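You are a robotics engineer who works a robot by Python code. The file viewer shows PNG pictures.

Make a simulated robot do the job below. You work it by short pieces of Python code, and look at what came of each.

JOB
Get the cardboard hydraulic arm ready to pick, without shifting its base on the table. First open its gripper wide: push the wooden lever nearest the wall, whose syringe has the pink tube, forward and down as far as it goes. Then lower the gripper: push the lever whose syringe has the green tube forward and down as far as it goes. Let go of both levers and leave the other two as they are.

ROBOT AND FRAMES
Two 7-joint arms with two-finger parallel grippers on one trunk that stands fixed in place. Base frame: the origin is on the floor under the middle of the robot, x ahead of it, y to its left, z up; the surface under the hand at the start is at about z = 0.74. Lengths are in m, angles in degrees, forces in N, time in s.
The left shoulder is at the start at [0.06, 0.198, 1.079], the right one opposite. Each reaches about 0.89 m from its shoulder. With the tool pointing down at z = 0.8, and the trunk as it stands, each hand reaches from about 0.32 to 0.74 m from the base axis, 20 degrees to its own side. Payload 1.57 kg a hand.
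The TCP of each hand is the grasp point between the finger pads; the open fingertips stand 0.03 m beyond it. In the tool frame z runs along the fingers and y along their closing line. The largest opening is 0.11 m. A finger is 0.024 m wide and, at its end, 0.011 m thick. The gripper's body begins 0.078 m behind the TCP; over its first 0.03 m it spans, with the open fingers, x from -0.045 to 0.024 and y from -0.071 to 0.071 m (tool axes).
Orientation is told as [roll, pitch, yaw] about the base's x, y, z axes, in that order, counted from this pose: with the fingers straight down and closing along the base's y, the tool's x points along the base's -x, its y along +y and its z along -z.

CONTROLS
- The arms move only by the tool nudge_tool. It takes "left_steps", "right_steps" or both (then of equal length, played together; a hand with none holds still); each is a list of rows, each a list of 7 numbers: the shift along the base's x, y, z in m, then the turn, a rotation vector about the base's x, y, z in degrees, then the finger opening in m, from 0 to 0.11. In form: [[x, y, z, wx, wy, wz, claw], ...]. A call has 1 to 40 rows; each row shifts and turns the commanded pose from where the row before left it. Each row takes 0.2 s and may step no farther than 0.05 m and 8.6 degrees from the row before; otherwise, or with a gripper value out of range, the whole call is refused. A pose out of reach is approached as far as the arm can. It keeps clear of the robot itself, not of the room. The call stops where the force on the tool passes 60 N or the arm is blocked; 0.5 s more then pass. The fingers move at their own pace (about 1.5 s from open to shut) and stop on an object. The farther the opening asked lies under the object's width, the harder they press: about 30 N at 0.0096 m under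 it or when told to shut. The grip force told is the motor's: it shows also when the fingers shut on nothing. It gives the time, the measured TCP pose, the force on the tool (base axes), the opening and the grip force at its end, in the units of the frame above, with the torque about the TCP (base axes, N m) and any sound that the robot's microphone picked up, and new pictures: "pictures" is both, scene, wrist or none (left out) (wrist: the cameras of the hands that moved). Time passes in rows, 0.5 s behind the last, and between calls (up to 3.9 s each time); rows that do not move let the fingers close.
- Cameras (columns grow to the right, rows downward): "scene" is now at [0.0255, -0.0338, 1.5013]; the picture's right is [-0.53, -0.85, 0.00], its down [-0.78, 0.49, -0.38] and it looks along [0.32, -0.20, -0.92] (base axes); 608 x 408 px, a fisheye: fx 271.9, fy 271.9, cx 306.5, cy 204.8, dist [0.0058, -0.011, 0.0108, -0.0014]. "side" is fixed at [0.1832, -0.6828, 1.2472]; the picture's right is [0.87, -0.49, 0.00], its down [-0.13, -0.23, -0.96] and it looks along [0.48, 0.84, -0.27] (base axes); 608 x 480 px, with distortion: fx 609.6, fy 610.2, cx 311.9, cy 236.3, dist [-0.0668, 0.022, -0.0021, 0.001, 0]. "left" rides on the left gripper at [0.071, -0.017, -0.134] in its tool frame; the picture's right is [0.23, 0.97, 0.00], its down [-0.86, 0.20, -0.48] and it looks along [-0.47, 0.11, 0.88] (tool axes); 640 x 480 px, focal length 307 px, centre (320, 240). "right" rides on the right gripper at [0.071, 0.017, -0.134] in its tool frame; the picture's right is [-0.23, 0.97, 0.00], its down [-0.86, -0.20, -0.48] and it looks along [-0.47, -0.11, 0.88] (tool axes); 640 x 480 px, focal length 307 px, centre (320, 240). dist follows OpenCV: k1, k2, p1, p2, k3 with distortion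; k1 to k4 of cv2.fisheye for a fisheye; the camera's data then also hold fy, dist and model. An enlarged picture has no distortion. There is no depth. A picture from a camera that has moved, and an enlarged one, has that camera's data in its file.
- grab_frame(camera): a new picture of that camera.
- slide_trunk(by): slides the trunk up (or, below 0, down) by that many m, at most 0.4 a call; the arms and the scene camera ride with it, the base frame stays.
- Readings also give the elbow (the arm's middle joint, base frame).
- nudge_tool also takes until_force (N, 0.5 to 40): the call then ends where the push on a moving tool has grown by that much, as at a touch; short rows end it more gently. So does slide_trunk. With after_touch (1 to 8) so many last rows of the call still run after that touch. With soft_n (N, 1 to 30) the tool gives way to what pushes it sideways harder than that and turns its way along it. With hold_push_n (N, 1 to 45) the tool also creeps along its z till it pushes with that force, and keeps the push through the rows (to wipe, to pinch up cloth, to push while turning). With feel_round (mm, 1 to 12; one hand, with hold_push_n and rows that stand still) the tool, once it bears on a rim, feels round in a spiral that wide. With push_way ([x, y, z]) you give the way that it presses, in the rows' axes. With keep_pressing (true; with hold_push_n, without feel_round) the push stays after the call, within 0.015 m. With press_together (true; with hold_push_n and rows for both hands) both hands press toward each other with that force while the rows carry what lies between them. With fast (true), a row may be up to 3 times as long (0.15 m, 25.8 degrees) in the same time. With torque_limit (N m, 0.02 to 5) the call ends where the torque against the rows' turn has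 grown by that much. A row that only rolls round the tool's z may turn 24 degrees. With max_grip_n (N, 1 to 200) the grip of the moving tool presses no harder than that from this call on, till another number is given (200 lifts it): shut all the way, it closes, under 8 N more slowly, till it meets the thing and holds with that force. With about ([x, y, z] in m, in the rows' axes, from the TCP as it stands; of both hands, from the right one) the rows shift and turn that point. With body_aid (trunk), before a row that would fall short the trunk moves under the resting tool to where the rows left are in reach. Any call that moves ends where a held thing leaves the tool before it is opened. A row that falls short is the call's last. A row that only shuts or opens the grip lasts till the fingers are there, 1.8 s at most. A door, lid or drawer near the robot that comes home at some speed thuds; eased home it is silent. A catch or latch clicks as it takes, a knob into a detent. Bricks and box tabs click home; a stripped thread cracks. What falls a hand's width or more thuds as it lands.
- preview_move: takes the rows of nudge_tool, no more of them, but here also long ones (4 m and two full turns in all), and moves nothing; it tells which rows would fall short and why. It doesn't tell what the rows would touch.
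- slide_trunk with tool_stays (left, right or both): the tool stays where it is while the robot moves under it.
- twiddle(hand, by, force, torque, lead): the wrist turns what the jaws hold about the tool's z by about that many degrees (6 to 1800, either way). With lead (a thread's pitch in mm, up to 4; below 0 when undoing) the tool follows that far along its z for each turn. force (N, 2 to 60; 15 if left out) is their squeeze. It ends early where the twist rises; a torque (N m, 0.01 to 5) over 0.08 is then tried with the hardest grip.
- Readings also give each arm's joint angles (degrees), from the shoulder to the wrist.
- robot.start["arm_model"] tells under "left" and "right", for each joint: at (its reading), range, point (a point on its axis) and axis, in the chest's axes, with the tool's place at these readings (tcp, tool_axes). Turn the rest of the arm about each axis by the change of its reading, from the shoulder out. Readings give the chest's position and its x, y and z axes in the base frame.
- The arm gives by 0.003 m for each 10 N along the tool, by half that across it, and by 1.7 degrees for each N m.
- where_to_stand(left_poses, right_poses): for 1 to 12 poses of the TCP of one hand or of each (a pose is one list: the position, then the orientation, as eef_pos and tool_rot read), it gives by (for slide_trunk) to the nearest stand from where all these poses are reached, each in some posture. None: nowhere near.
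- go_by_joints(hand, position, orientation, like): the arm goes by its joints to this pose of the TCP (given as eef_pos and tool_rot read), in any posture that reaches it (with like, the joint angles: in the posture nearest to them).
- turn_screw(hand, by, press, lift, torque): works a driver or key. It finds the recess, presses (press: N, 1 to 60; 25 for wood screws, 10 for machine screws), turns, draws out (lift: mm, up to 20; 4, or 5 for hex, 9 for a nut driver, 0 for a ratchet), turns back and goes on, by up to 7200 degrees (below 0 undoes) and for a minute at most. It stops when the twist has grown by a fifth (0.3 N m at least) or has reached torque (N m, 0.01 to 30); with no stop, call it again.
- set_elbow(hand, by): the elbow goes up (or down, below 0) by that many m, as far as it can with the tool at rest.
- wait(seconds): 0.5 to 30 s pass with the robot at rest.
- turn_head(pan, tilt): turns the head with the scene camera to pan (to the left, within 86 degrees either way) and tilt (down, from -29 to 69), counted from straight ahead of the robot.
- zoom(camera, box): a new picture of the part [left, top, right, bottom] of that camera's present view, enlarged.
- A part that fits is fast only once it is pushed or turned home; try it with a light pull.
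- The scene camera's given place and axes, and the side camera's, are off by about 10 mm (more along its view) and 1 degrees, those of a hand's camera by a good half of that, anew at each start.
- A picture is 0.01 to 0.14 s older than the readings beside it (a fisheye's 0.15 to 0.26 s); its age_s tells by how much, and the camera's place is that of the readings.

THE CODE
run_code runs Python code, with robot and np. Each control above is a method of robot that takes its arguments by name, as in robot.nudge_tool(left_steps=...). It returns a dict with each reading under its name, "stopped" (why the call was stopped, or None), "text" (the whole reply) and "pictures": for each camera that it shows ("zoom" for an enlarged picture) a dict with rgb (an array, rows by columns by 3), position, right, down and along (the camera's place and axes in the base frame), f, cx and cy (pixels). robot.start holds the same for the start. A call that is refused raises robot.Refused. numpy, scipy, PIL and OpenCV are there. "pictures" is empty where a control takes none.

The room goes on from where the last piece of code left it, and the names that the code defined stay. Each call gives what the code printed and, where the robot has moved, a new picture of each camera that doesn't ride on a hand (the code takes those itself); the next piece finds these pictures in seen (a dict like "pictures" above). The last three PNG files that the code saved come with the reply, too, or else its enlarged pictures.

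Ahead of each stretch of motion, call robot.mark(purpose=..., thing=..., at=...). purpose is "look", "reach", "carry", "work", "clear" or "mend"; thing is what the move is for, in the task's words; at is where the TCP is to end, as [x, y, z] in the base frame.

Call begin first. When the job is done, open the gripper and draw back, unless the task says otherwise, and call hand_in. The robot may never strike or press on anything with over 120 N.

Request:
begin()

```text
The code runs in /workdir/runs/start0.
t: 0.0
left_eef_pos: [0.5186, 0.2054, 1.1009]
left_tool_rot: [0.0, 0.0, 0.2]
left_force: [0.2, 0.3, 0.1]
left_torque: [-0.01, -0.01, -0.01]
left_opening: 0.1099
left_grasp_force: 0.1
left_joint angles: [-39.7, 21.5, -38.4, 83.2, -7.0, 80.8, 4.3]
left_elbow: [0.1817, 0.2249, 1.3615]
right_eef_pos: [0.3892, -0.2518, 1.1067]
right_tool_rot: [-0.1, 0.1, 0.0]
right_force: [0.3, -0.8, 0.3]
right_torque: [-0.01, 0.0, 0.05]
right_opening: 0.1101
right_grasp_force: 0.1
right_joint angles: [51.2, -13.3, 50.9, 110.1, -10.0, 78.2, 0.9]
right_elbow: [0.0522, -0.2522, 1.3855]
trunk travel left (down, up): [-0.527, 0.063]
chest position: [0.0015, -0.0005, 1.0789]
chest axes: [[1.0, 0.0004, -0.0013], [-0.0004, 1.0, 0.0001], [0.0013, -0.0001, 1.0]]
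head pan, tilt: [-32.1, 67.6]
at 0 s; pictures: scene, side
```

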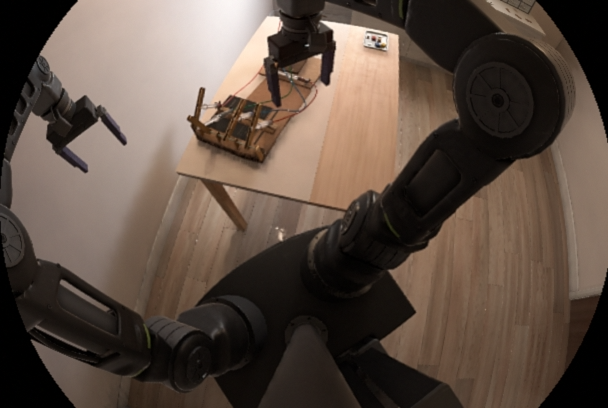

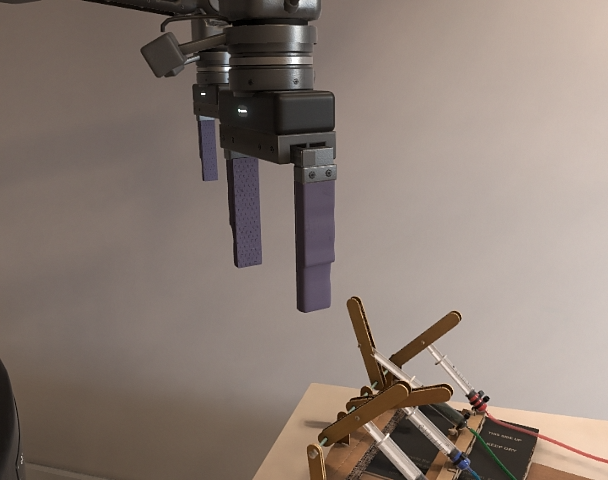

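```python
from PIL import Image
import json
print(robot.start.keys())
def save(p,name,scale=1):
    im=Image.fromarray(np.asarray(p['rgb']).astype(np.uint8))
    if scale!=1: im=im.resize((int(im.width*scale),int(im.height*scale)),Image.LANCZOS)
    im.save(name)
def info(p): return {k:v for k,v in p.items() if k!='rgb'}
z1=robot.zoom(camera='scene',box=[170,40,350,180])['pictures']['zoom']; save(z1,'z1.png'); print(info(z1), z1['rgb'].shape)
R0=robot.grab_frame(camera='right')['pictures']['right']; save(R0,'r0.png'); print(info(R0))
L0=robot.grab_frame(camera='left')['pictures']['left']; save(L0,'l0.png'); print(info(L0))
```

```text
dict_keys(['stopped', 'text', 't', 'left_eef_pos', 'left_tool_rot', 'left_force', 'left_torque', 'left_opening', 'left_grasp_force', 'left_joint angles', 'left_elbow', 'right_eef_pos', 'right_tool_rot', 'right_force', 'right_torque', 'right_opening', 'right_grasp_force', 'right_joint angles', 'right_elbow', 'trunk travel left (down, up)', 'chest position', 'chest axes', 'head pan, tilt', 'pictures', 'arm_model'])
{'position': array([ 0.0255, -0.0338,  1.5013]), 'right': array([-5.317e-01, -8.469e-01,  6.000e-04]), 'down': array([-0.7833,  0.4916, -0.3805]), 'along': array([ 0.322 , -0.2028, -0.9248]), 'f': 739.0, 'cx': 471.4, 'cy': 622.6, 'age_s': 0.186} (608, 608, 3)
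{'position': array([ 0.3177, -0.235 ,  1.2396]), 'right': array([ 0.2279,  0.9737, -0.    ]), 'down': array([ 0.8562, -0.2004,  0.4762]), 'along': array([ 0.4636, -0.1086, -0.8794]), 'f': 307.1, 'cx': 320.0, 'cy': 240.0, 'age_s': 0.108}
{'position': array([0.4474, 0.1893, 1.2355]), 'right': array([-2.278e-01,  9.737e-01, -6.000e-04]), 'down': array([0.8545, 0.2002, 0.4793]), 'along': array([ 0.4668,  0.1087, -0.8776]), 'f': 307.1, 'cx': 320.0, 'cy': 240.0, 'age_s': 0.113}
at 0 s; pictures: z1.png, r0.png, l0.png
```

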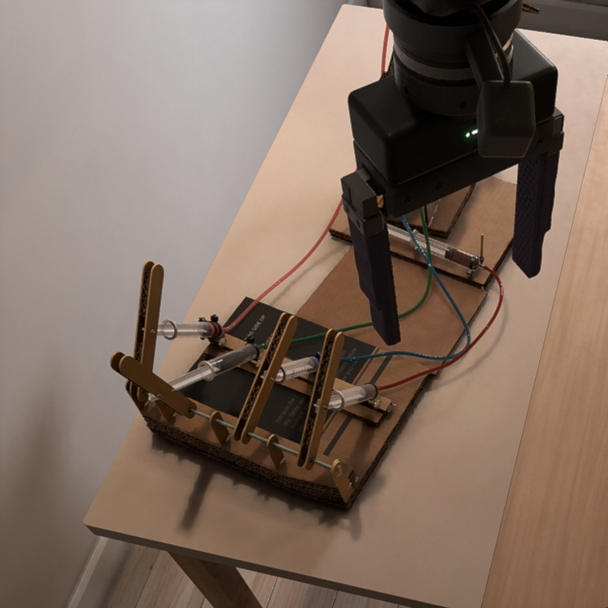

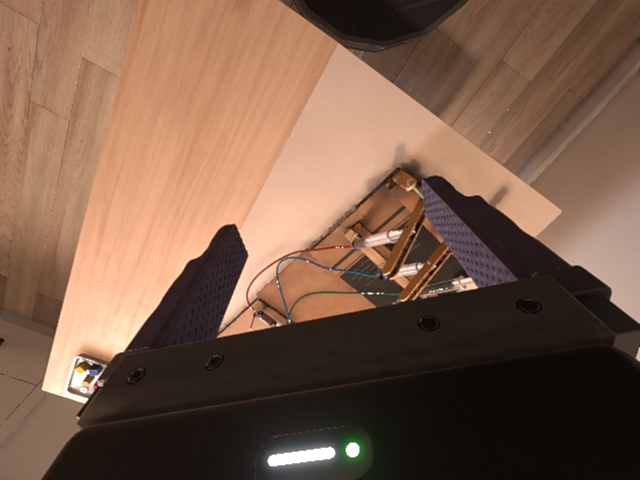

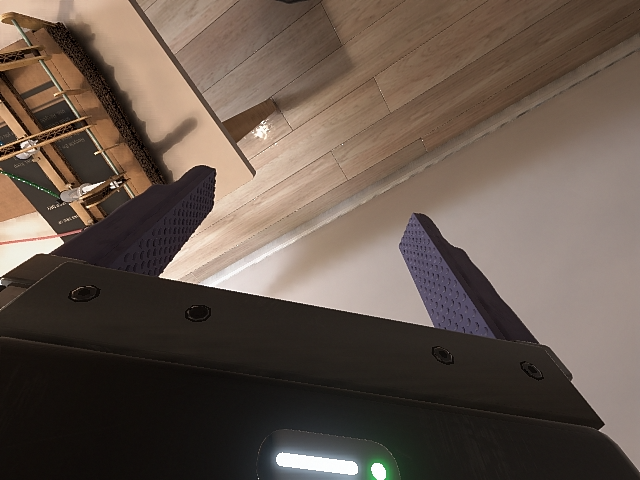

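```python
z2=robot.zoom(camera='scene',box=[182,80,282,180])['pictures']['zoom']; save(z2,'z2.png',1.6); print(info(z2), z2['rgb'].shape)
z3=robot.zoom(camera='side',box=[295,280,505,480])['pictures']['zoom']; save(z3,'z3.png',1.6); print(info(z3), z3['rgb'].shape)
z4=robot.zoom(camera='left',box=[0,0,240,250])['pictures']['zoom']; save(z4,'z4.png',1.6); print(info(z4), z4['rgb'].shape)
print(robot.start['arm_model'])
for k,v in robot.start['pictures'].items(): print(k,info(v))
```

```text
{'position': array([ 0.0255, -0.0338,  1.5013]), 'right': array([-5.317e-01, -8.469e-01,  6.000e-04]), 'down': array([-0.7833,  0.4916, -0.3805]), 'along': array([ 0.322 , -0.2028, -0.9248]), 'f': 1369.1, 'cx': 731.6, 'cy': 733.2, 'age_s': 0.186} (608, 608, 3)
{'position': array([ 0.1832, -0.6828,  1.2472]), 'right': array([ 0.8696, -0.4937,  0.    ]), 'down': array([-0.1333, -0.2348, -0.9629]), 'along': array([ 0.4754,  0.8373, -0.27  ]), 'f': 1431.7, 'cx': 93.5, 'cy': -102.7, 'age_s': 0.129} (480, 608, 3)
{'position': array([0.4474, 0.1893, 1.2355]), 'right': array([-2.278e-01,  9.737e-01, -6.000e-04]), 'down': array([0.8545, 0.2002, 0.4793]), 'along': array([ 0.4668,  0.1087, -0.8776]), 'f': 589.6, 'cx': 614.4, 'cy': 460.8, 'age_s': 0.113} (480, 640, 3)
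{'left': {'at': [-39.65, 21.46, -38.43, 83.21, -6.99, 80.76, 4.3], 'range': [[-129.0, 129.0], [-84.0, 118.0], [-147.0, 147.0], [2.0, 147.0], [-164.0, 164.0], [-81.0, 81.0], [-172.0, 172.0]], 'point': [[0.0588, 0.1436, -0.1503], [0.0586, 0.1986, 0.0003], [0.0845, 0.2078, 0.0885], [0.1796, 0.2262, 0.2845], [0.2911, 0.2223, 0.3029], [0.5154, 0.2056, 0.267], [0.5156, 0.2056, 0.197]], 'axis': [[-0.0012, 0.343, 0.9393], [0.6385, 0.7232, -0.2633], [-0.2805, -0.0999, -0.9547], [0.0547, 0.9913, -0.1198], [-0.9848, 0.0734, 0.1578], [0.0744, 0.9972, 0.0003], [-0.0028, -0.0001, 1.0]], 'slides': [False, False, False, False, False, False, False], 'tcp': [0.5161, 0.2056, 0.024], 'tool_axes': [[-1.0, -0.0006, -0.0028], [-0.0006, 1.0, 0.0001], [0.0028, 0.0001, -1.0]]}, 'right': {'at': [51.24, -13.32, 50.87, 110.13, -10.01, 78.18, 0.94], 'range': [[-129.0, 129.0], [-84.0, 118.0], [-147.0, 147.0], [2.0, 147.0], [-164.0, 164.0], [-81.0, 81.0], [-172.0, 172.0]], 'point': [[0.0588, -0.1433, -0.1502], [0.0586, -0.1983, 0.0003], [0.0452, -0.2135, 0.0905], [0.0495, -0.2506, 0.3059], [0.1618, -0.255, 0.3188], [0.3848, -0.2513, 0.2723], [0.3848, -0.2514, 0.2023]], 'axis': [[0.0012, 0.3428, -0.9394], [0.7795, 0.5882, 0.2156], [-0.1455, -0.1648, 0.9756], [0.0191, 0.9854, 0.1693], [0.9788, 0.0161, -0.2042], [-0.0166, 0.9999, -0.0009], [0.0008, -0.0008, -1.0]], 'slides': [False, False, False, False, False, False, False], 'tcp': [0.3849, -0.2515, 0.0293], 'tool_axes': [[-1.0, -0.0002, -0.0008], [-0.0002, 1.0, -0.0009], [0.0008, -0.0008, -1.0]]}}
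scene {'position': array([ 0.0255, -0.0338,  1.5013]), 'right': array([-5.317e-01, -8.469e-01,  6.000e-04]), 'down': array([-0.7833,  0.4916, -0.3805]), 'along': array([ 0.322 , -0.2028, -0.9248]), 'f': 271.9, 'cx': 306.5, 'cy': 204.8, 'fy': 271.9, 'dist': array([ 0.0058, -0.011 ,  0.0108, -0.0014]), 'model': 'fisheye', 'age_s': 0.186}
right {'position': array([ 0.3177, -0.235 ,  1.2396]), 'right': array([ 0.2279,  0.9737, -0.    ]), 'down': array([ 0.8562, -0.2004,  0.4762]), 'along': array([ 0.4636, -0.1086, -0.8794]), 'f': 307.1, 'cx': 320.0, 'cy': 240.0, 'age_s': 0.108}
left {'position': array([0.4474, 0.1893, 1.2355]), 'right': array([-2.278e-01,  9.737e-01, -6.000e-04]), 'down': array([0.8545, 0.2002, 0.4793]), 'along': array([ 0.4668,  0.1087, -0.8776]), 'f': 307.1, 'cx': 320.0, 'cy': 240.0, 'age_s': 0.113}
side {'position': array([ 0.1832, -0.6828,  1.2472]), 'right': array([ 0.8696, -0.4937,  0.    ]), 'down': array([-0.1333, -0.2348, -0.9629]), 'along': array([ 0.4754,  0.8373, -0.27  ]), 'f': 609.6, 'cx': 311.9, 'cy': 236.3, 'fy': 610.2, 'dist': array([-0.0668,  0.022 , -0.0021,  0.001 ,  0.    ]), 'model': 'radial', 'age_s': 0.129}
at 0 s; pictures: z2.png, z3.png, z4.png
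```

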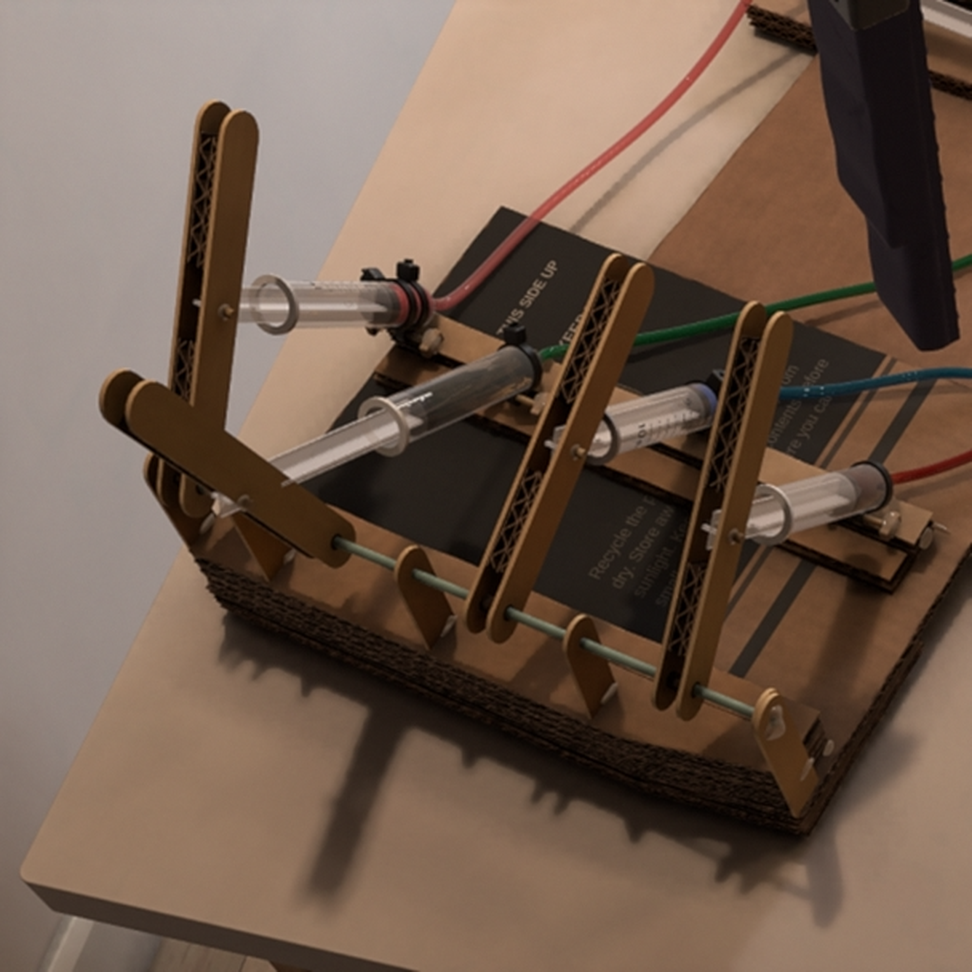

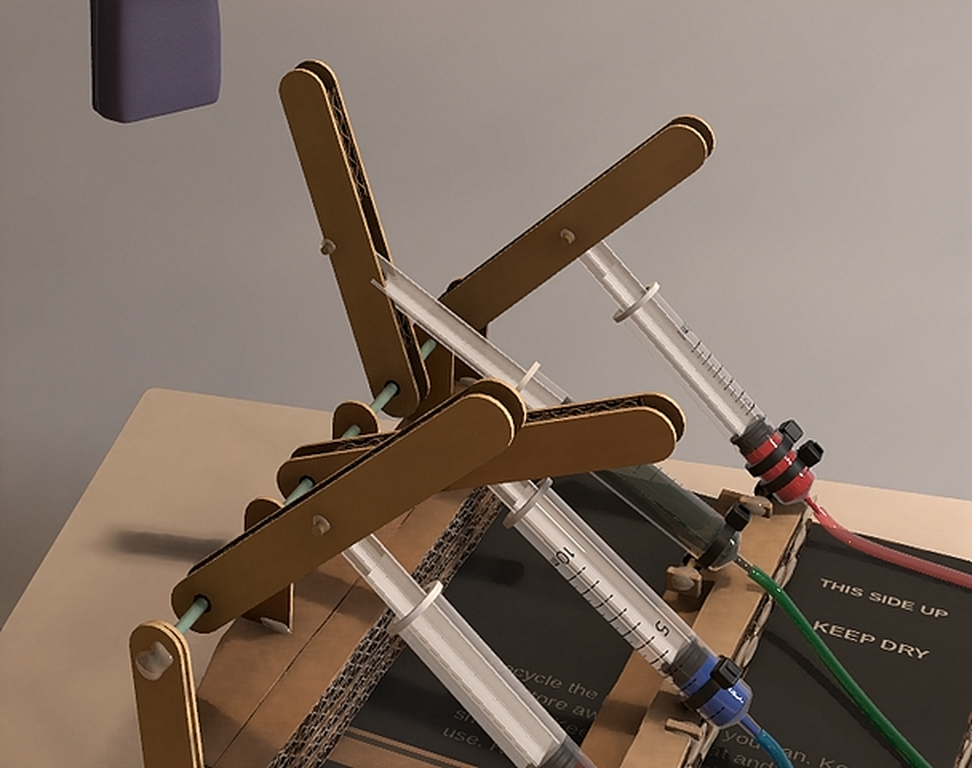

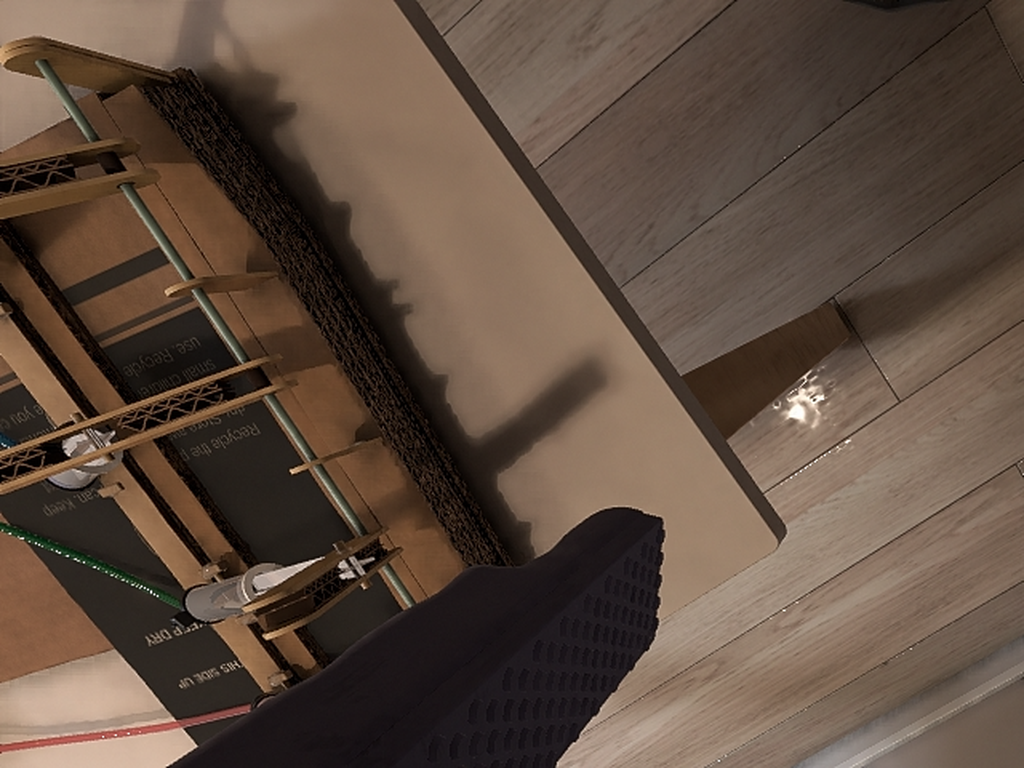

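```python
np.set_printoptions(precision=4,suppress=True)
def ray(p,u,v,s=1):
    u=(u+0.5)/s-0.5; v=(v+0.5)/s-0.5
    d=np.array(p['along'])+np.array(p['right'])*(u-p['cx'])/p['f']+np.array(p['down'])*(v-p['cy'])/p['f']
    return np.array(p['position'],float), d/np.linalg.norm(d)
def tri(rays):
    A=np.zeros((3,3));b=np.zeros(3)
    for o,d in rays:
        M=np.eye(3)-np.outer(d,d);A+=M;b+=M@o
    x=np.linalg.solve(A,b)
    return x,[round(float(np.linalg.norm(np.cross(x-o,d))),4) for o,d in rays]
def proj(p,X,s=1):
    d=np.array(X)-np.array(p['position'])
    z=d@np.array(p['along'])
    return (np.array([p['cx']+p['f']*(d@np.array(p['right']))/z, p['cy']+p['f']*(d@np.array(p['down']))/z])+0.5)*s-0.5
F={'pink_tip':((240,110),(703,138),None),'pink_pin':((226,312),(568,237),None),
'green_tip':((133,390),(295,70),(243,610)),'green_pin':((245,503),(326,248),(338,547)),'green_piv':((338,543),(391,388),(362,537)),
'blue_tip':((643,265),(676,432),None),'blue_piv':((510,613),(306,485),(245,362)),
'red_tip':((782,313),(510,410),None),'red_pin':((736,538),(320,525),None),'red_piv':((698,692),(201,605),(93,140)),'axle_end':((775,722),(152,660),None),
'table_corner':((20,875),(150,388),(785,535))}
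for k,(a,b,c) in F.items():
    print(k,tri([ray(z2,*a,1.6),ray(z3,*b,1.6)]), tri([ray(z2,*a,1.6),ray(z3,*b,1.6),ray(z4,*c,1.6)]) if c else '')
z5=robot.zoom(camera='right',box=[330,150,490,310])['pictures']['zoom']; save(z5,'z5.png',1.6); print(info(z5), z5['rgb'].shape)
z6=robot.zoom(camera='scene',box=[245,10,355,120])['pictures']['zoom']; save(z6,'z6.png',1.6); print(info(z6), z6['rgb'].shape)
z7=robot.zoom(camera='side',box=[170,100,370,320])['pictures']['zoom']; save(z7,'z7.png',1.6); print(info(z7), z7['rgb'].shape)
```

```text
pink_tip (array([ 0.7557, -0.0975,  0.9126]), [0.005, 0.005]) 
pink_pin (array([ 0.7267, -0.0585,  0.8625]), [0.0046, 0.0046]) 
green_tip (array([ 0.6274, -0.0172,  0.9375]), [0.0057, 0.0057]) (array([ 0.6187, -0.0222,  0.9419]), [0.0094, 0.0053, 0.0059])
green_pin (array([ 0.6342, -0.0297,  0.8682]), [0.0051, 0.0051]) (array([ 0.6241, -0.0341,  0.8727]), [0.01, 0.0047, 0.0083])
green_piv (array([ 0.6496, -0.0521,  0.8156]), [0.0046, 0.0046]) (array([ 0.6405, -0.0557,  0.8199]), [0.009, 0.004, 0.0077])
blue_tip (array([ 0.655 , -0.1988,  0.8706]), [0.0054, 0.0054]) 
blue_piv (array([ 0.5842, -0.0938,  0.8164]), [0.0049, 0.0049]) (array([ 0.5748, -0.0967,  0.8212]), [0.0097, 0.0048, 0.0088])
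red_tip (array([ 0.5697, -0.2191,  0.9118]), [0.0046, 0.0046]) 
red_pin (array([ 0.5361, -0.1728,  0.8589]), [0.0045, 0.0045]) 
red_piv (array([ 0.5153, -0.1374,  0.8169]), [0.0045, 0.0045]) (array([ 0.5059, -0.1398,  0.8227]), [0.0094, 0.0055, 0.0093])
axle_end (array([ 0.4875, -0.1553,  0.8178]), [0.0049, 0.0049]) 
table_corner (array([0.6424, 0.1198, 0.7336]), [0.0043, 0.0043]) (array([0.6297, 0.1159, 0.7387]), [0.0111, 0.0067, 0.0139])
{'position': array([ 0.3177, -0.235 ,  1.2396]), 'right': array([ 0.2279,  0.9737, -0.    ]), 'down': array([ 0.8562, -0.2004,  0.4762]), 'along': array([ 0.4636, -0.1086, -0.8794]), 'f': 921.2, 'cx': 50.0, 'cy': 270.0, 'age_s': 0.108} (480, 640, 3)
{'position': array([ 0.0255, -0.0338,  1.5013]), 'right': array([-0.5317, -0.8469,  0.0006]), 'down': array([-0.7833,  0.4916, -0.3805]), 'along': array([ 0.322 , -0.2028, -0.9248]), 'f': 1073.3, 'cx': 336.7, 'cy': 953.6, 'age_s': 0.186} (608, 608, 3)
{'position': array([ 0.1832, -0.6828,  1.2472]), 'right': array([ 0.8696, -0.4937,  0.    ]), 'down': array([-0.1333, -0.2348, -0.9629]), 'along': array([ 0.4754,  0.8373, -0.27  ]), 'f': 1323.7, 'cx': 395.8, 'cy': 297.1, 'age_s': 0.129} (480, 608, 3)
at 0 s; pictures: z5.png, z6.png, z7.png
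```

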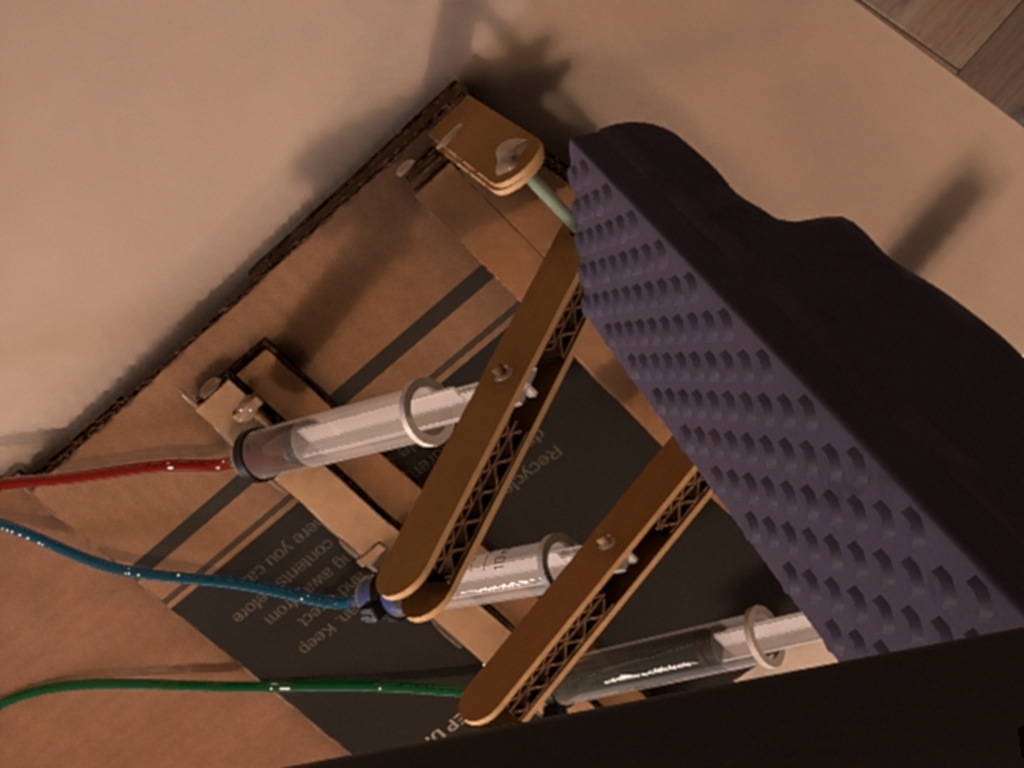

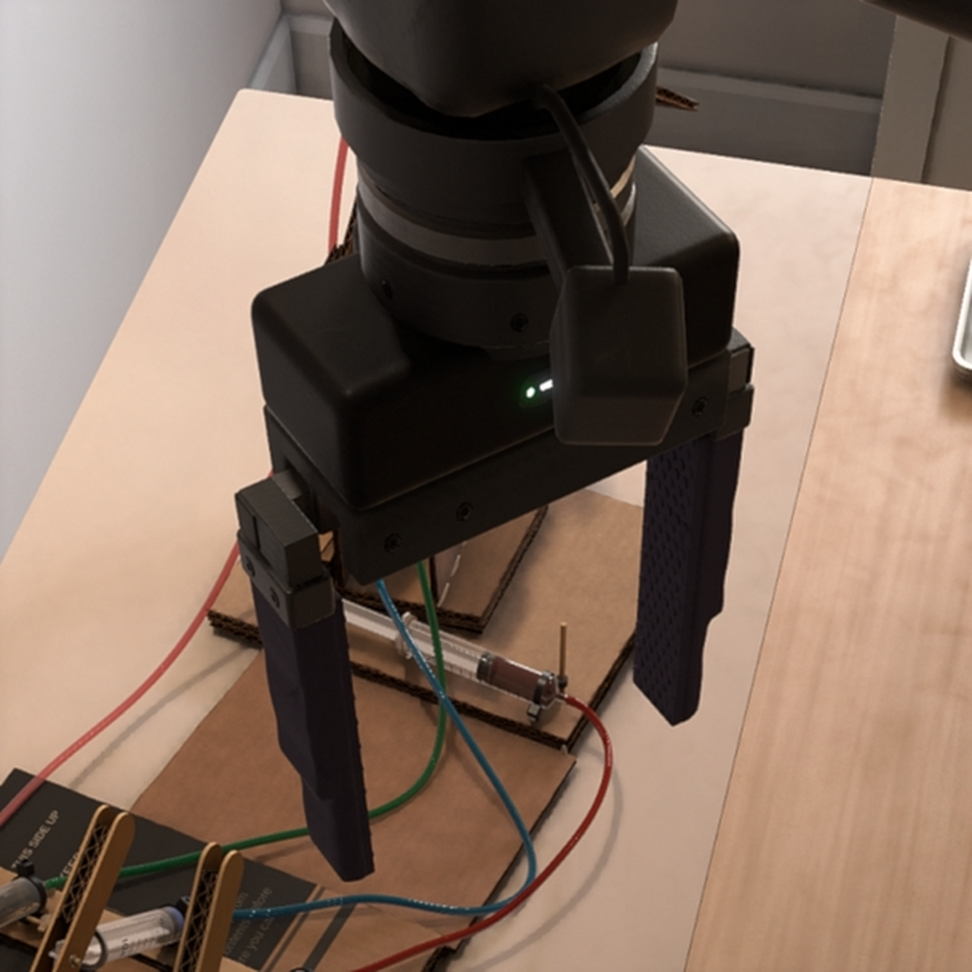

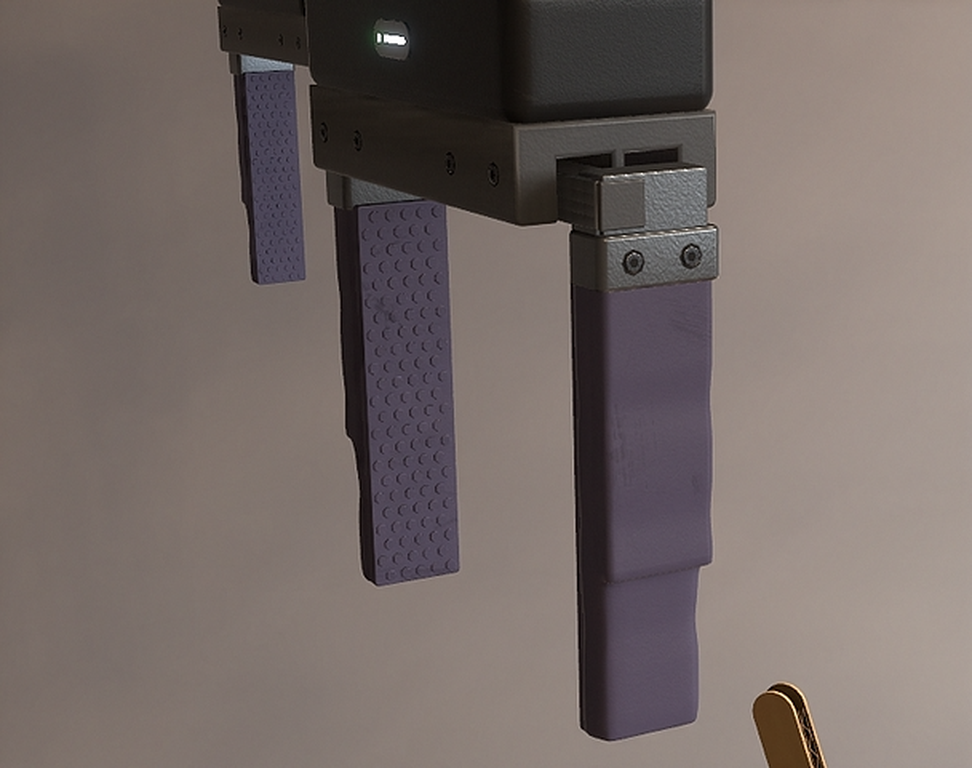

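```python
z8=robot.zoom(camera='scene',box=[35,80,140,185])['pictures']['zoom']; save(z8,'z8.png',1.6); print(info(z8), z8['rgb'].shape)
z9=robot.zoom(camera='right',box=[190,140,480,320])['pictures']['zoom']; save(z9,'z9.png',2); print(info(z9), z9['rgb'].shape)
z10=robot.zoom(camera='left',box=[160,130,460,320])['pictures']['zoom']; save(z10,'z10.png',2); print(info(z10), z10['rgb'].shape)
```

```text
{'position': array([ 0.0255, -0.0338,  1.5013]), 'right': array([-0.5317, -0.8469,  0.0006]), 'down': array([-0.7833,  0.4916, -0.3805]), 'along': array([ 0.322 , -0.2028, -0.9248]), 'f': 581.4, 'cx': 1016.7, 'cy': 561.8, 'age_s': 0.186} (608, 608, 3)
{'position': array([ 0.3177, -0.235 ,  1.2396]), 'right': array([ 0.2279,  0.9737, -0.    ]), 'down': array([ 0.8562, -0.2004,  0.4762]), 'along': array([ 0.4636, -0.1086, -0.8794]), 'f': 677.7, 'cx': 286.9, 'cy': 262.1, 'age_s': 0.108} (480, 640, 3)
{'position': array([0.4474, 0.1893, 1.2355]), 'right': array([-0.2278,  0.9737, -0.0006]), 'down': array([0.8545, 0.2002, 0.4793]), 'along': array([ 0.4668,  0.1087, -0.8776]), 'f': 655.1, 'cx': 341.3, 'cy': 272.0, 'age_s': 0.113} (480, 640, 3)
at 0 s; pictures: z8.png, z9.png, z10.png
```

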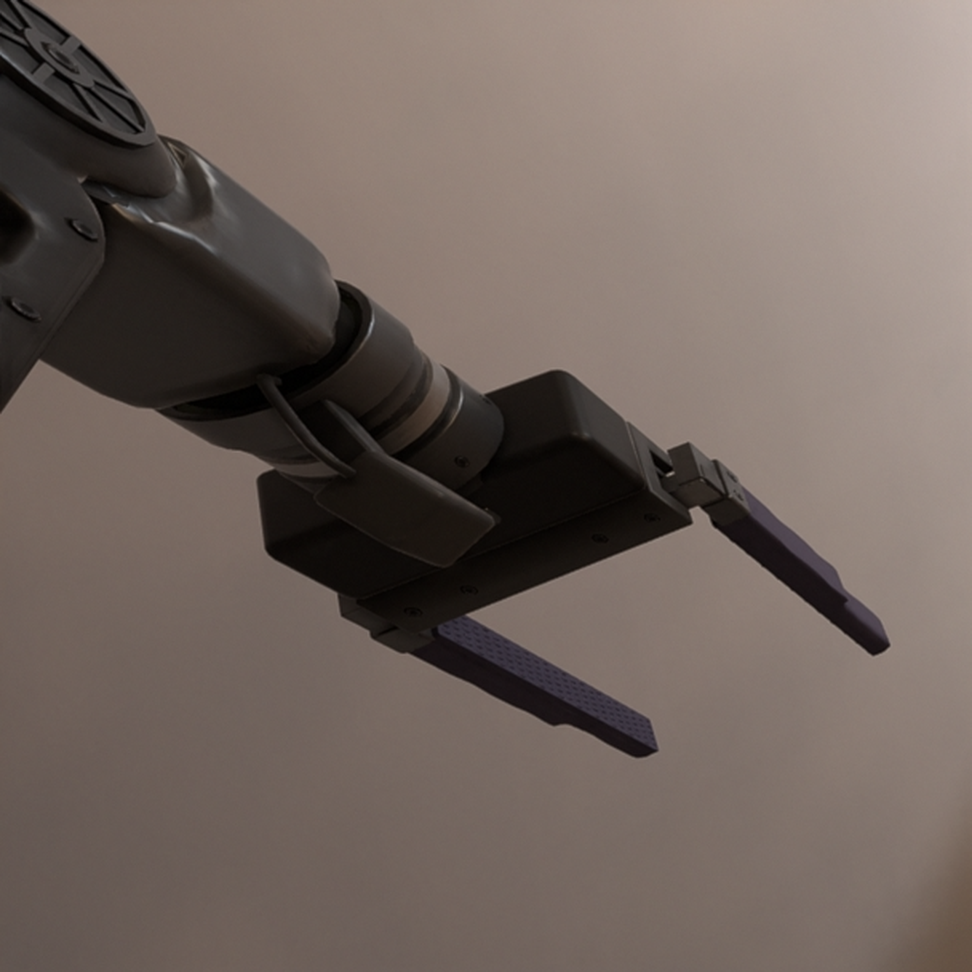

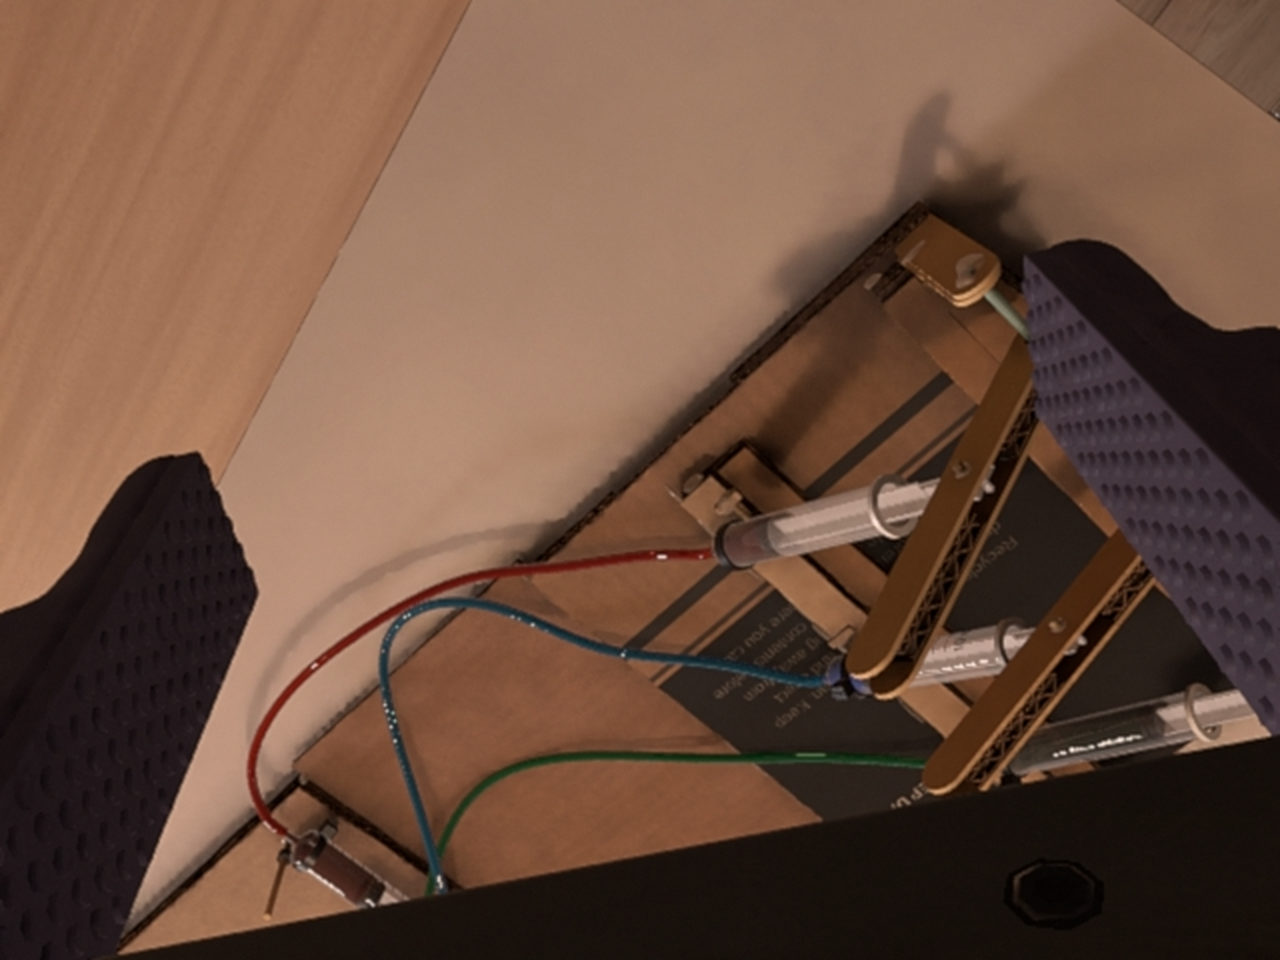

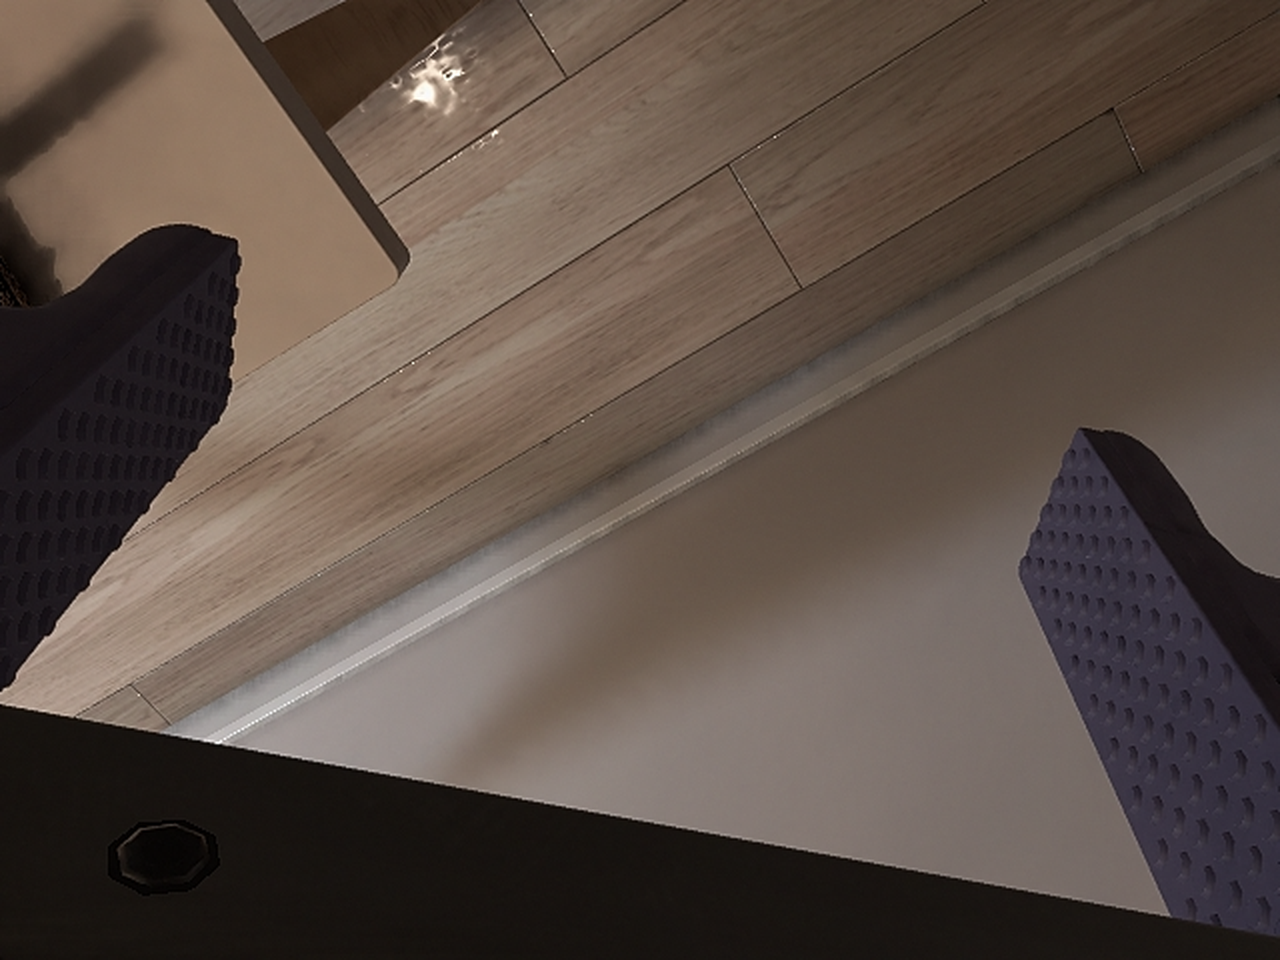

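```python
from scipy.spatial.transform import Rotation as Rot
from scipy.optimize import least_squares
R00=np.diag([-1.,1,-1])
def toolR(rpy): return Rot.from_euler('xyz',rpy,degrees=True).as_matrix()@R00
def rpy_of(R): return Rot.from_matrix(R@R00).as_euler('xyz',degrees=True)
S=robot.start
def tp(st,h,v): return np.array(st[h+'_eef_pos'])+toolR(st[h+'_tool_rot'])@np.array(v)
# observations: (cam, pic, scale, name, (u,v), sigma)
OBS=[]
def add(cam,pic,s,d,sig=2.5):
    for k,uv in d.items(): OBS.append((cam,pic,s,k,uv[:2],uv[2] if len(uv)>2 else sig))
add('scene',z2,1.6,{'pink_tip':(240,110,8),'pink_pin':(228,313),'green_tip':(133,390,8),'green_pin':(246,503),'green_piv':(338,543),'blue_tip':(643,265,8),'blue_piv':(510,613),'blue_pin':(579,454),'red_tip':(782,313,8),'red_pin':(737,539),'red_piv':(698,692),'axle_end':(776,722,5),'tc':(20,875,6),'peg':(927,537,4)})
add('side',z3,1.6,{'pink_tip':(703,138,8),'pink_pin':(566,238),'green_tip':(295,70,8),'green_pin':(325,249),'green_piv':(391,388),'blue_tip':(676,432,8),'blue_piv':(306,485),'red_tip':(510,410,8),'red_pin':(318,527),'red_piv':(201,605),'axle_end':(150,662,5),'tc':(150,388,6)})
add('left',z4,1.6,{'green_tip':(243,610,8),'green_pin':(338,545,4),'green_piv':(362,537),'blue_piv':(245,362),'blue_pin':(78,417,4),'red_piv':(93,140),'tc':(779,543,6)})
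add('right',z5,1.6,{'blue_pin':(602,540),'red_pin':(500,371),'axle_end':(509,155,5),'red_tip':(386,595,8),'blue_tip':(465,718,8),'peg':(210,387,4)})
K={}
for h in ('left','right'):
    for sy in (1,-1):
        for sx in (1,-1):
            K[(h,sx,sy)]=tp(S,h,[sx*0.012,sy*0.055,0.03])
add('side',z7,1.6,{('right',1,1):(377,584),('right',-1,1):(459,573),('left',1,1):(259,283),('left',-1,1):(305,279),('right',1,-1):(581,730)},4)
add('scene',z6,1.6,{('right',-1,-1):(634,688),('right',1,-1):(672,725),('right',1,1):(373,872)},4)
add('scene',z8,1.6,{('left',1,1):(658,751),('left',-1,1):(650,719),('left',1,-1):(873,656)},4)
add('right',z9,2,{('right',1,-1):(198,452),('right',-1,-1):(258,592),('right',1,1):(1024,256),('right',-1,1):(1036,415)},8)
add('left',z10,2,{('left',1,-1):(236,239),('left',-1,-1):(228,402),('left',1,1):(1081,428),('left',-1,1):(1019,572)},8)
for o in OBS:
    if o[3] in K: print(o[0],o[3],o[4],proj(o[1],K[o[3]],o[2]))
cams=['scene','side','left','right']
def corr(p,c):
    B=np.array([p['right'],p['down'],p['along']]).T
    B2=B@Rot.from_rotvec(c[3:]).as_matrix()
    q=dict(p); q['position']=np.array(p['position'])+B@c[:3]; q['right'],q['down'],q['along']=B2.T
    return q
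def BA():
    names=sorted({o[3] for o in OBS if o[3] not in K})
    X0=[tri([ray(o[1],*o[4],o[2]) for o in OBS if o[3]==n])[0] for n in names]
    def res(x):
        C=x[:24].reshape(4,6);P=dict(zip(names,x[24:].reshape(-1,3)));P.update(K)
        r=[]
        for cam,pic,s,n,uv,sig in OBS:
            r+=list((proj(corr(pic,C[cams.index(cam)]),P[n],s)-uv)/sig)
        for i in range(4):
            k=1 if i<2 else .6
            r+=list(C[i,:3]/(np.array([.007,.007,.012])*k))+list(C[i,3:]/(np.radians(.7)*k))
        return np.array(r)
    sol=least_squares(res,np.r_[np.zeros(24),np.ravel(X0)],x_scale=0.01)
    C=dict(zip(cams,sol.x[:24].reshape(4,6)));P=dict(zip(names,sol.x[24:].reshape(-1,3)))
    sd=np.sqrt(np.diag(np.linalg.inv(sol.jac.T@sol.jac)))
    print('cost',sol.cost,len(sol.fun))
    for k in C: print(k,C[k][:3],np.degrees(C[k][3:]))
    for i,k in enumerate(names): print(k,P[k],sd[24+3*i:27+3*i])
    for i,o in enumerate(OBS):
        if np.abs(sol.fun[2*i:2*i+2]).max()>1.5: print(o[0],o[3],sol.fun[2*i:2*i+2])
    return C,P
C,P=BA()
```

```text
side ('right', 1, 1) (377, 584) [356.7463 570.04  ]
side ('right', -1, 1) (459, 573) [441.8463 556.0827]
side ('left', 1, 1) (259, 283) [239.0983 273.097 ]
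side ('left', -1, 1) (305, 279) [287.6224 268.6161]
side ('right', 1, -1) (581, 730) [554.3387 709.1333]
scene ('right', -1, -1) (634, 688) [633.3797 720.3068]
scene ('right', 1, -1) (672, 725) [673.7362 766.6353]
scene ('right', 1, 1) (373, 872) [382.479  907.9668]
scene ('left', 1, 1) (658, 751) [674.4342 770.3274]
scene ('left', -1, 1) (650, 719) [665.2691 737.4777]
scene ('left', 1, -1) (873, 656) [883.5588 677.839 ]
right ('right', 1, -1) (198, 452) [145.9646 431.9266]
right ('right', -1, -1) (258, 592) [210.2583 584.0816]
right ('right', 1, 1) (1024, 256) [986.3761 245.4336]
right ('right', -1, 1) (1036, 415) [1002.1905  419.3639]
left ('left', 1, -1) (236, 239) [282.5126 264.1305]
left ('left', -1, -1) (228, 402) [268.1971 431.777 ]
left ('left', 1, 1) (1081, 428) [1090.2234  440.6547]
left ('left', -1, 1) (1019, 572) [1029.3597  587.594 ]
cost 13.481652450505726 140
scene [0.0038 0.003  0.0065] [-0.53   -0.1743 -0.2348]
side [-0.001  -0.0025  0.0075] [ 0.0933 -0.5178  0.4396]
left [0.0033 0.0017 0.0066] [-0.113   0.013  -0.2973]
right [-0.0045 -0.0014 -0.0033] [-0.1723 -0.4109  0.3805]
axle_end [ 0.4756 -0.1498  0.8217] [0.0019 0.0015 0.0029]
blue_pin [ 0.6009 -0.1388  0.8453] [0.0021 0.0012 0.0025]
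blue_piv [ 0.571  -0.0889  0.8202] [0.0017 0.0012 0.0022]
blue_tip [ 0.6409 -0.1928  0.8722] [0.0037 0.0022 0.0038]
green_pin [ 0.6191 -0.0269  0.8718] [0.0018 0.0011 0.002 ]
green_piv [ 0.6353 -0.0479  0.8194] [0.002  0.0012 0.0024]
green_tip [ 0.6142 -0.0153  0.9409] [0.0024 0.0018 0.0026]
peg [ 0.5562 -0.2515  0.7706] [0.0052 0.0021 0.0082]
pink_pin [ 0.7096 -0.0549  0.8653] [0.0025 0.0015 0.0026]
pink_tip [ 0.7401 -0.0931  0.9139] [0.0046 0.0029 0.004 ]
red_pin [ 0.5239 -0.1672  0.8617] [0.0016 0.0011 0.0021]
red_piv [ 0.5029 -0.1324  0.8214] [0.0016 0.0012 0.0022]
red_tip [ 0.5572 -0.2136  0.9134] [0.0028 0.0018 0.0031]
tc [0.6249 0.1211 0.7409] [0.0031 0.0023 0.0041]
at 0 s; pictures: none, as the robot has not moved
```

```python
a=P['green_piv']-P['red_piv'];a[2]=0;a/=np.linalg.norm(a);f=np.array([a[1],-a[0],0]);up=np.array([0,0,1.])
O=P['green_piv'].copy();O[2]=0.820
M=np.array([f,a,up]).T
def loc(X): return M.T@(np.array(X)-O)
def wor(v): return O+M@np.array(v)
print(a,f,np.degrees(np.arctan2(a[1],a[0])))
for k in P:
    v=loc(P[k]);print(k,v,round(np.hypot(v[0],v[2]),4),round(np.degrees(np.arctan2(v[2],v[0])),1))
def onz(cam,p,u,v,s,z):
    o,d=ray(corr(p,C[cam]),u,v,s);return o+d*(z-o[2])/d[2]
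def ons(cam,p,u,v,s,sv):
    o,d=ray(corr(p,C[cam]),u,v,s);return o+d*(sv-(o-O)@a)/(d@a)
print('baseboard floor line')
for uv in [(165,732),(800,352),(1279,95)]:
    X=onz('left',z10,*uv,2,0);print(X,loc(X))
print('table edge')
for pic,uv in [(z2,(20,872)),(z2,(456,0)),(z6,(240,90)),(z6,(870,178))]:
    X=onz('scene',pic,*uv,1.6,0.74);print(X,loc(X))
print('base')
for pic,uv in [(z2,(502,208)),(z2,(805,835)),(z2,(222,610)),(z2,(885,352)),(z6,(575,760)),(z6,(208,615)),(z6,(590,492))]:
    X=onz('scene',pic,*uv,1.6,0.748);print(X,loc(X))
za=robot.zoom(camera='side',box=[410,295,510,425])['pictures']['zoom']; save(za,'za.png',2); print(info(za))
zb=robot.zoom(camera='side',box=[335,285,435,405])['pictures']['zoom']; save(zb,'zb.png',2); print(info(zb))
zc=robot.zoom(camera='scene',box=[100,0,420,280])['pictures']['zoom']; save(zc,'zc.png',2); print(info(zc))
```

```text
[0.8431 0.5377 0.    ] [ 0.5377 -0.8431  0.    ] 32.52840289977104
axle_end [ 0.     -0.1894  0.0017] 0.0017 88.4
blue_pin [ 0.0581 -0.0779  0.0253] 0.0634 23.5
blue_piv [-0.     -0.0763  0.0002] 0.0002 102.3
blue_tip [ 0.1251 -0.0732  0.0522] 0.1356 22.6
green_pin [-0.0265 -0.0023  0.0518] 0.0582 117.1
green_piv [ 0.      0.     -0.0006] 0.0006 -90.0
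green_tip [-0.0389 -0.0003  0.1209] 0.127 107.8
peg [ 0.1291 -0.1761 -0.0494] 0.1383 -20.9
pink_pin [0.0458 0.0589 0.0453] 0.0644 44.7
pink_tip [0.0944 0.064  0.0939] 0.1331 44.8
red_pin [ 0.0407 -0.1581  0.0417] 0.0582 45.7
red_piv [ 0.     -0.157   0.0014] 0.0014 90.0
red_tip [ 0.0976 -0.1549  0.0934] 0.1351 43.7
tc [-0.1481  0.0821 -0.0791] 0.1679 -151.9
baseboard floor line
[ 1.492  -0.1816  0.    ] [ 0.5733  0.6504 -0.82  ]
[0.87   0.4091 0.    ] [-0.2592  0.4436 -0.82  ]
[0.5342 0.7615 0.    ] [-0.7368  0.35   -0.82  ]
table edge
[0.627  0.1208 0.74  ] [-0.1467  0.0837 -0.08  ]
[ 0.9657 -0.224   0.74  ] [ 0.3261  0.1839 -0.08  ]
[ 1.3277 -0.5959  0.74  ] [ 0.8343  0.2891 -0.08  ]
[ 1.0109 -0.9185  0.74  ] [ 0.9359 -0.1514 -0.08  ]
base
[ 0.8286 -0.1855  0.748 ] [ 0.2199  0.0891 -0.072 ]
[ 0.4742 -0.1478  0.748 ] [-0.0025 -0.1896 -0.072 ]
[0.6934 0.0047 0.748 ] [-0.0131  0.0773 -0.072 ]
[ 0.6673 -0.2909  0.748 ] [ 0.222  -0.1037 -0.072 ]
[ 0.6662 -0.4597  0.748 ] [ 0.3638 -0.1953 -0.072 ]
[ 0.877  -0.3348  0.748 ] [ 0.3718  0.0495 -0.072 ]
[ 0.8447 -0.5834  0.748 ] [ 0.564  -0.1114 -0.072 ]
{'position': array([ 0.1832, -0.6828,  1.2472]), 'right': array([ 0.8696, -0.4937,  0.    ]), 'down': array([-0.1333, -0.2348, -0.9629]), 'along': array([ 0.4754,  0.8373, -0.27  ]), 'f': 2208.2, 'cx': -237.7, 'cy': -213.3, 'age_s': 0.129}
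{'position': array([ 0.1832, -0.6828,  1.2472]), 'right': array([ 0.8696, -0.4937,  0.    ]), 'down': array([-0.1333, -0.2348, -0.9629]), 'along': array([ 0.4754,  0.8373, -0.27  ]), 'f': 2410.9, 'cx': 12.8, 'cy': -192.8, 'age_s': 0.129}
{'position': array([ 0.0255, -0.0338,  1.5013]), 'right': array([-0.5317, -0.8469,  0.0006]), 'down': array([-0.7833,  0.4916, -0.3805]), 'along': array([ 0.322 , -0.2028, -0.9248]), 'f': 330.4, 'cx': 422.1, 'cy': 454.1, 'age_s': 0.186}
at 0 s; pictures: za.png, zb.png, zc.png
```

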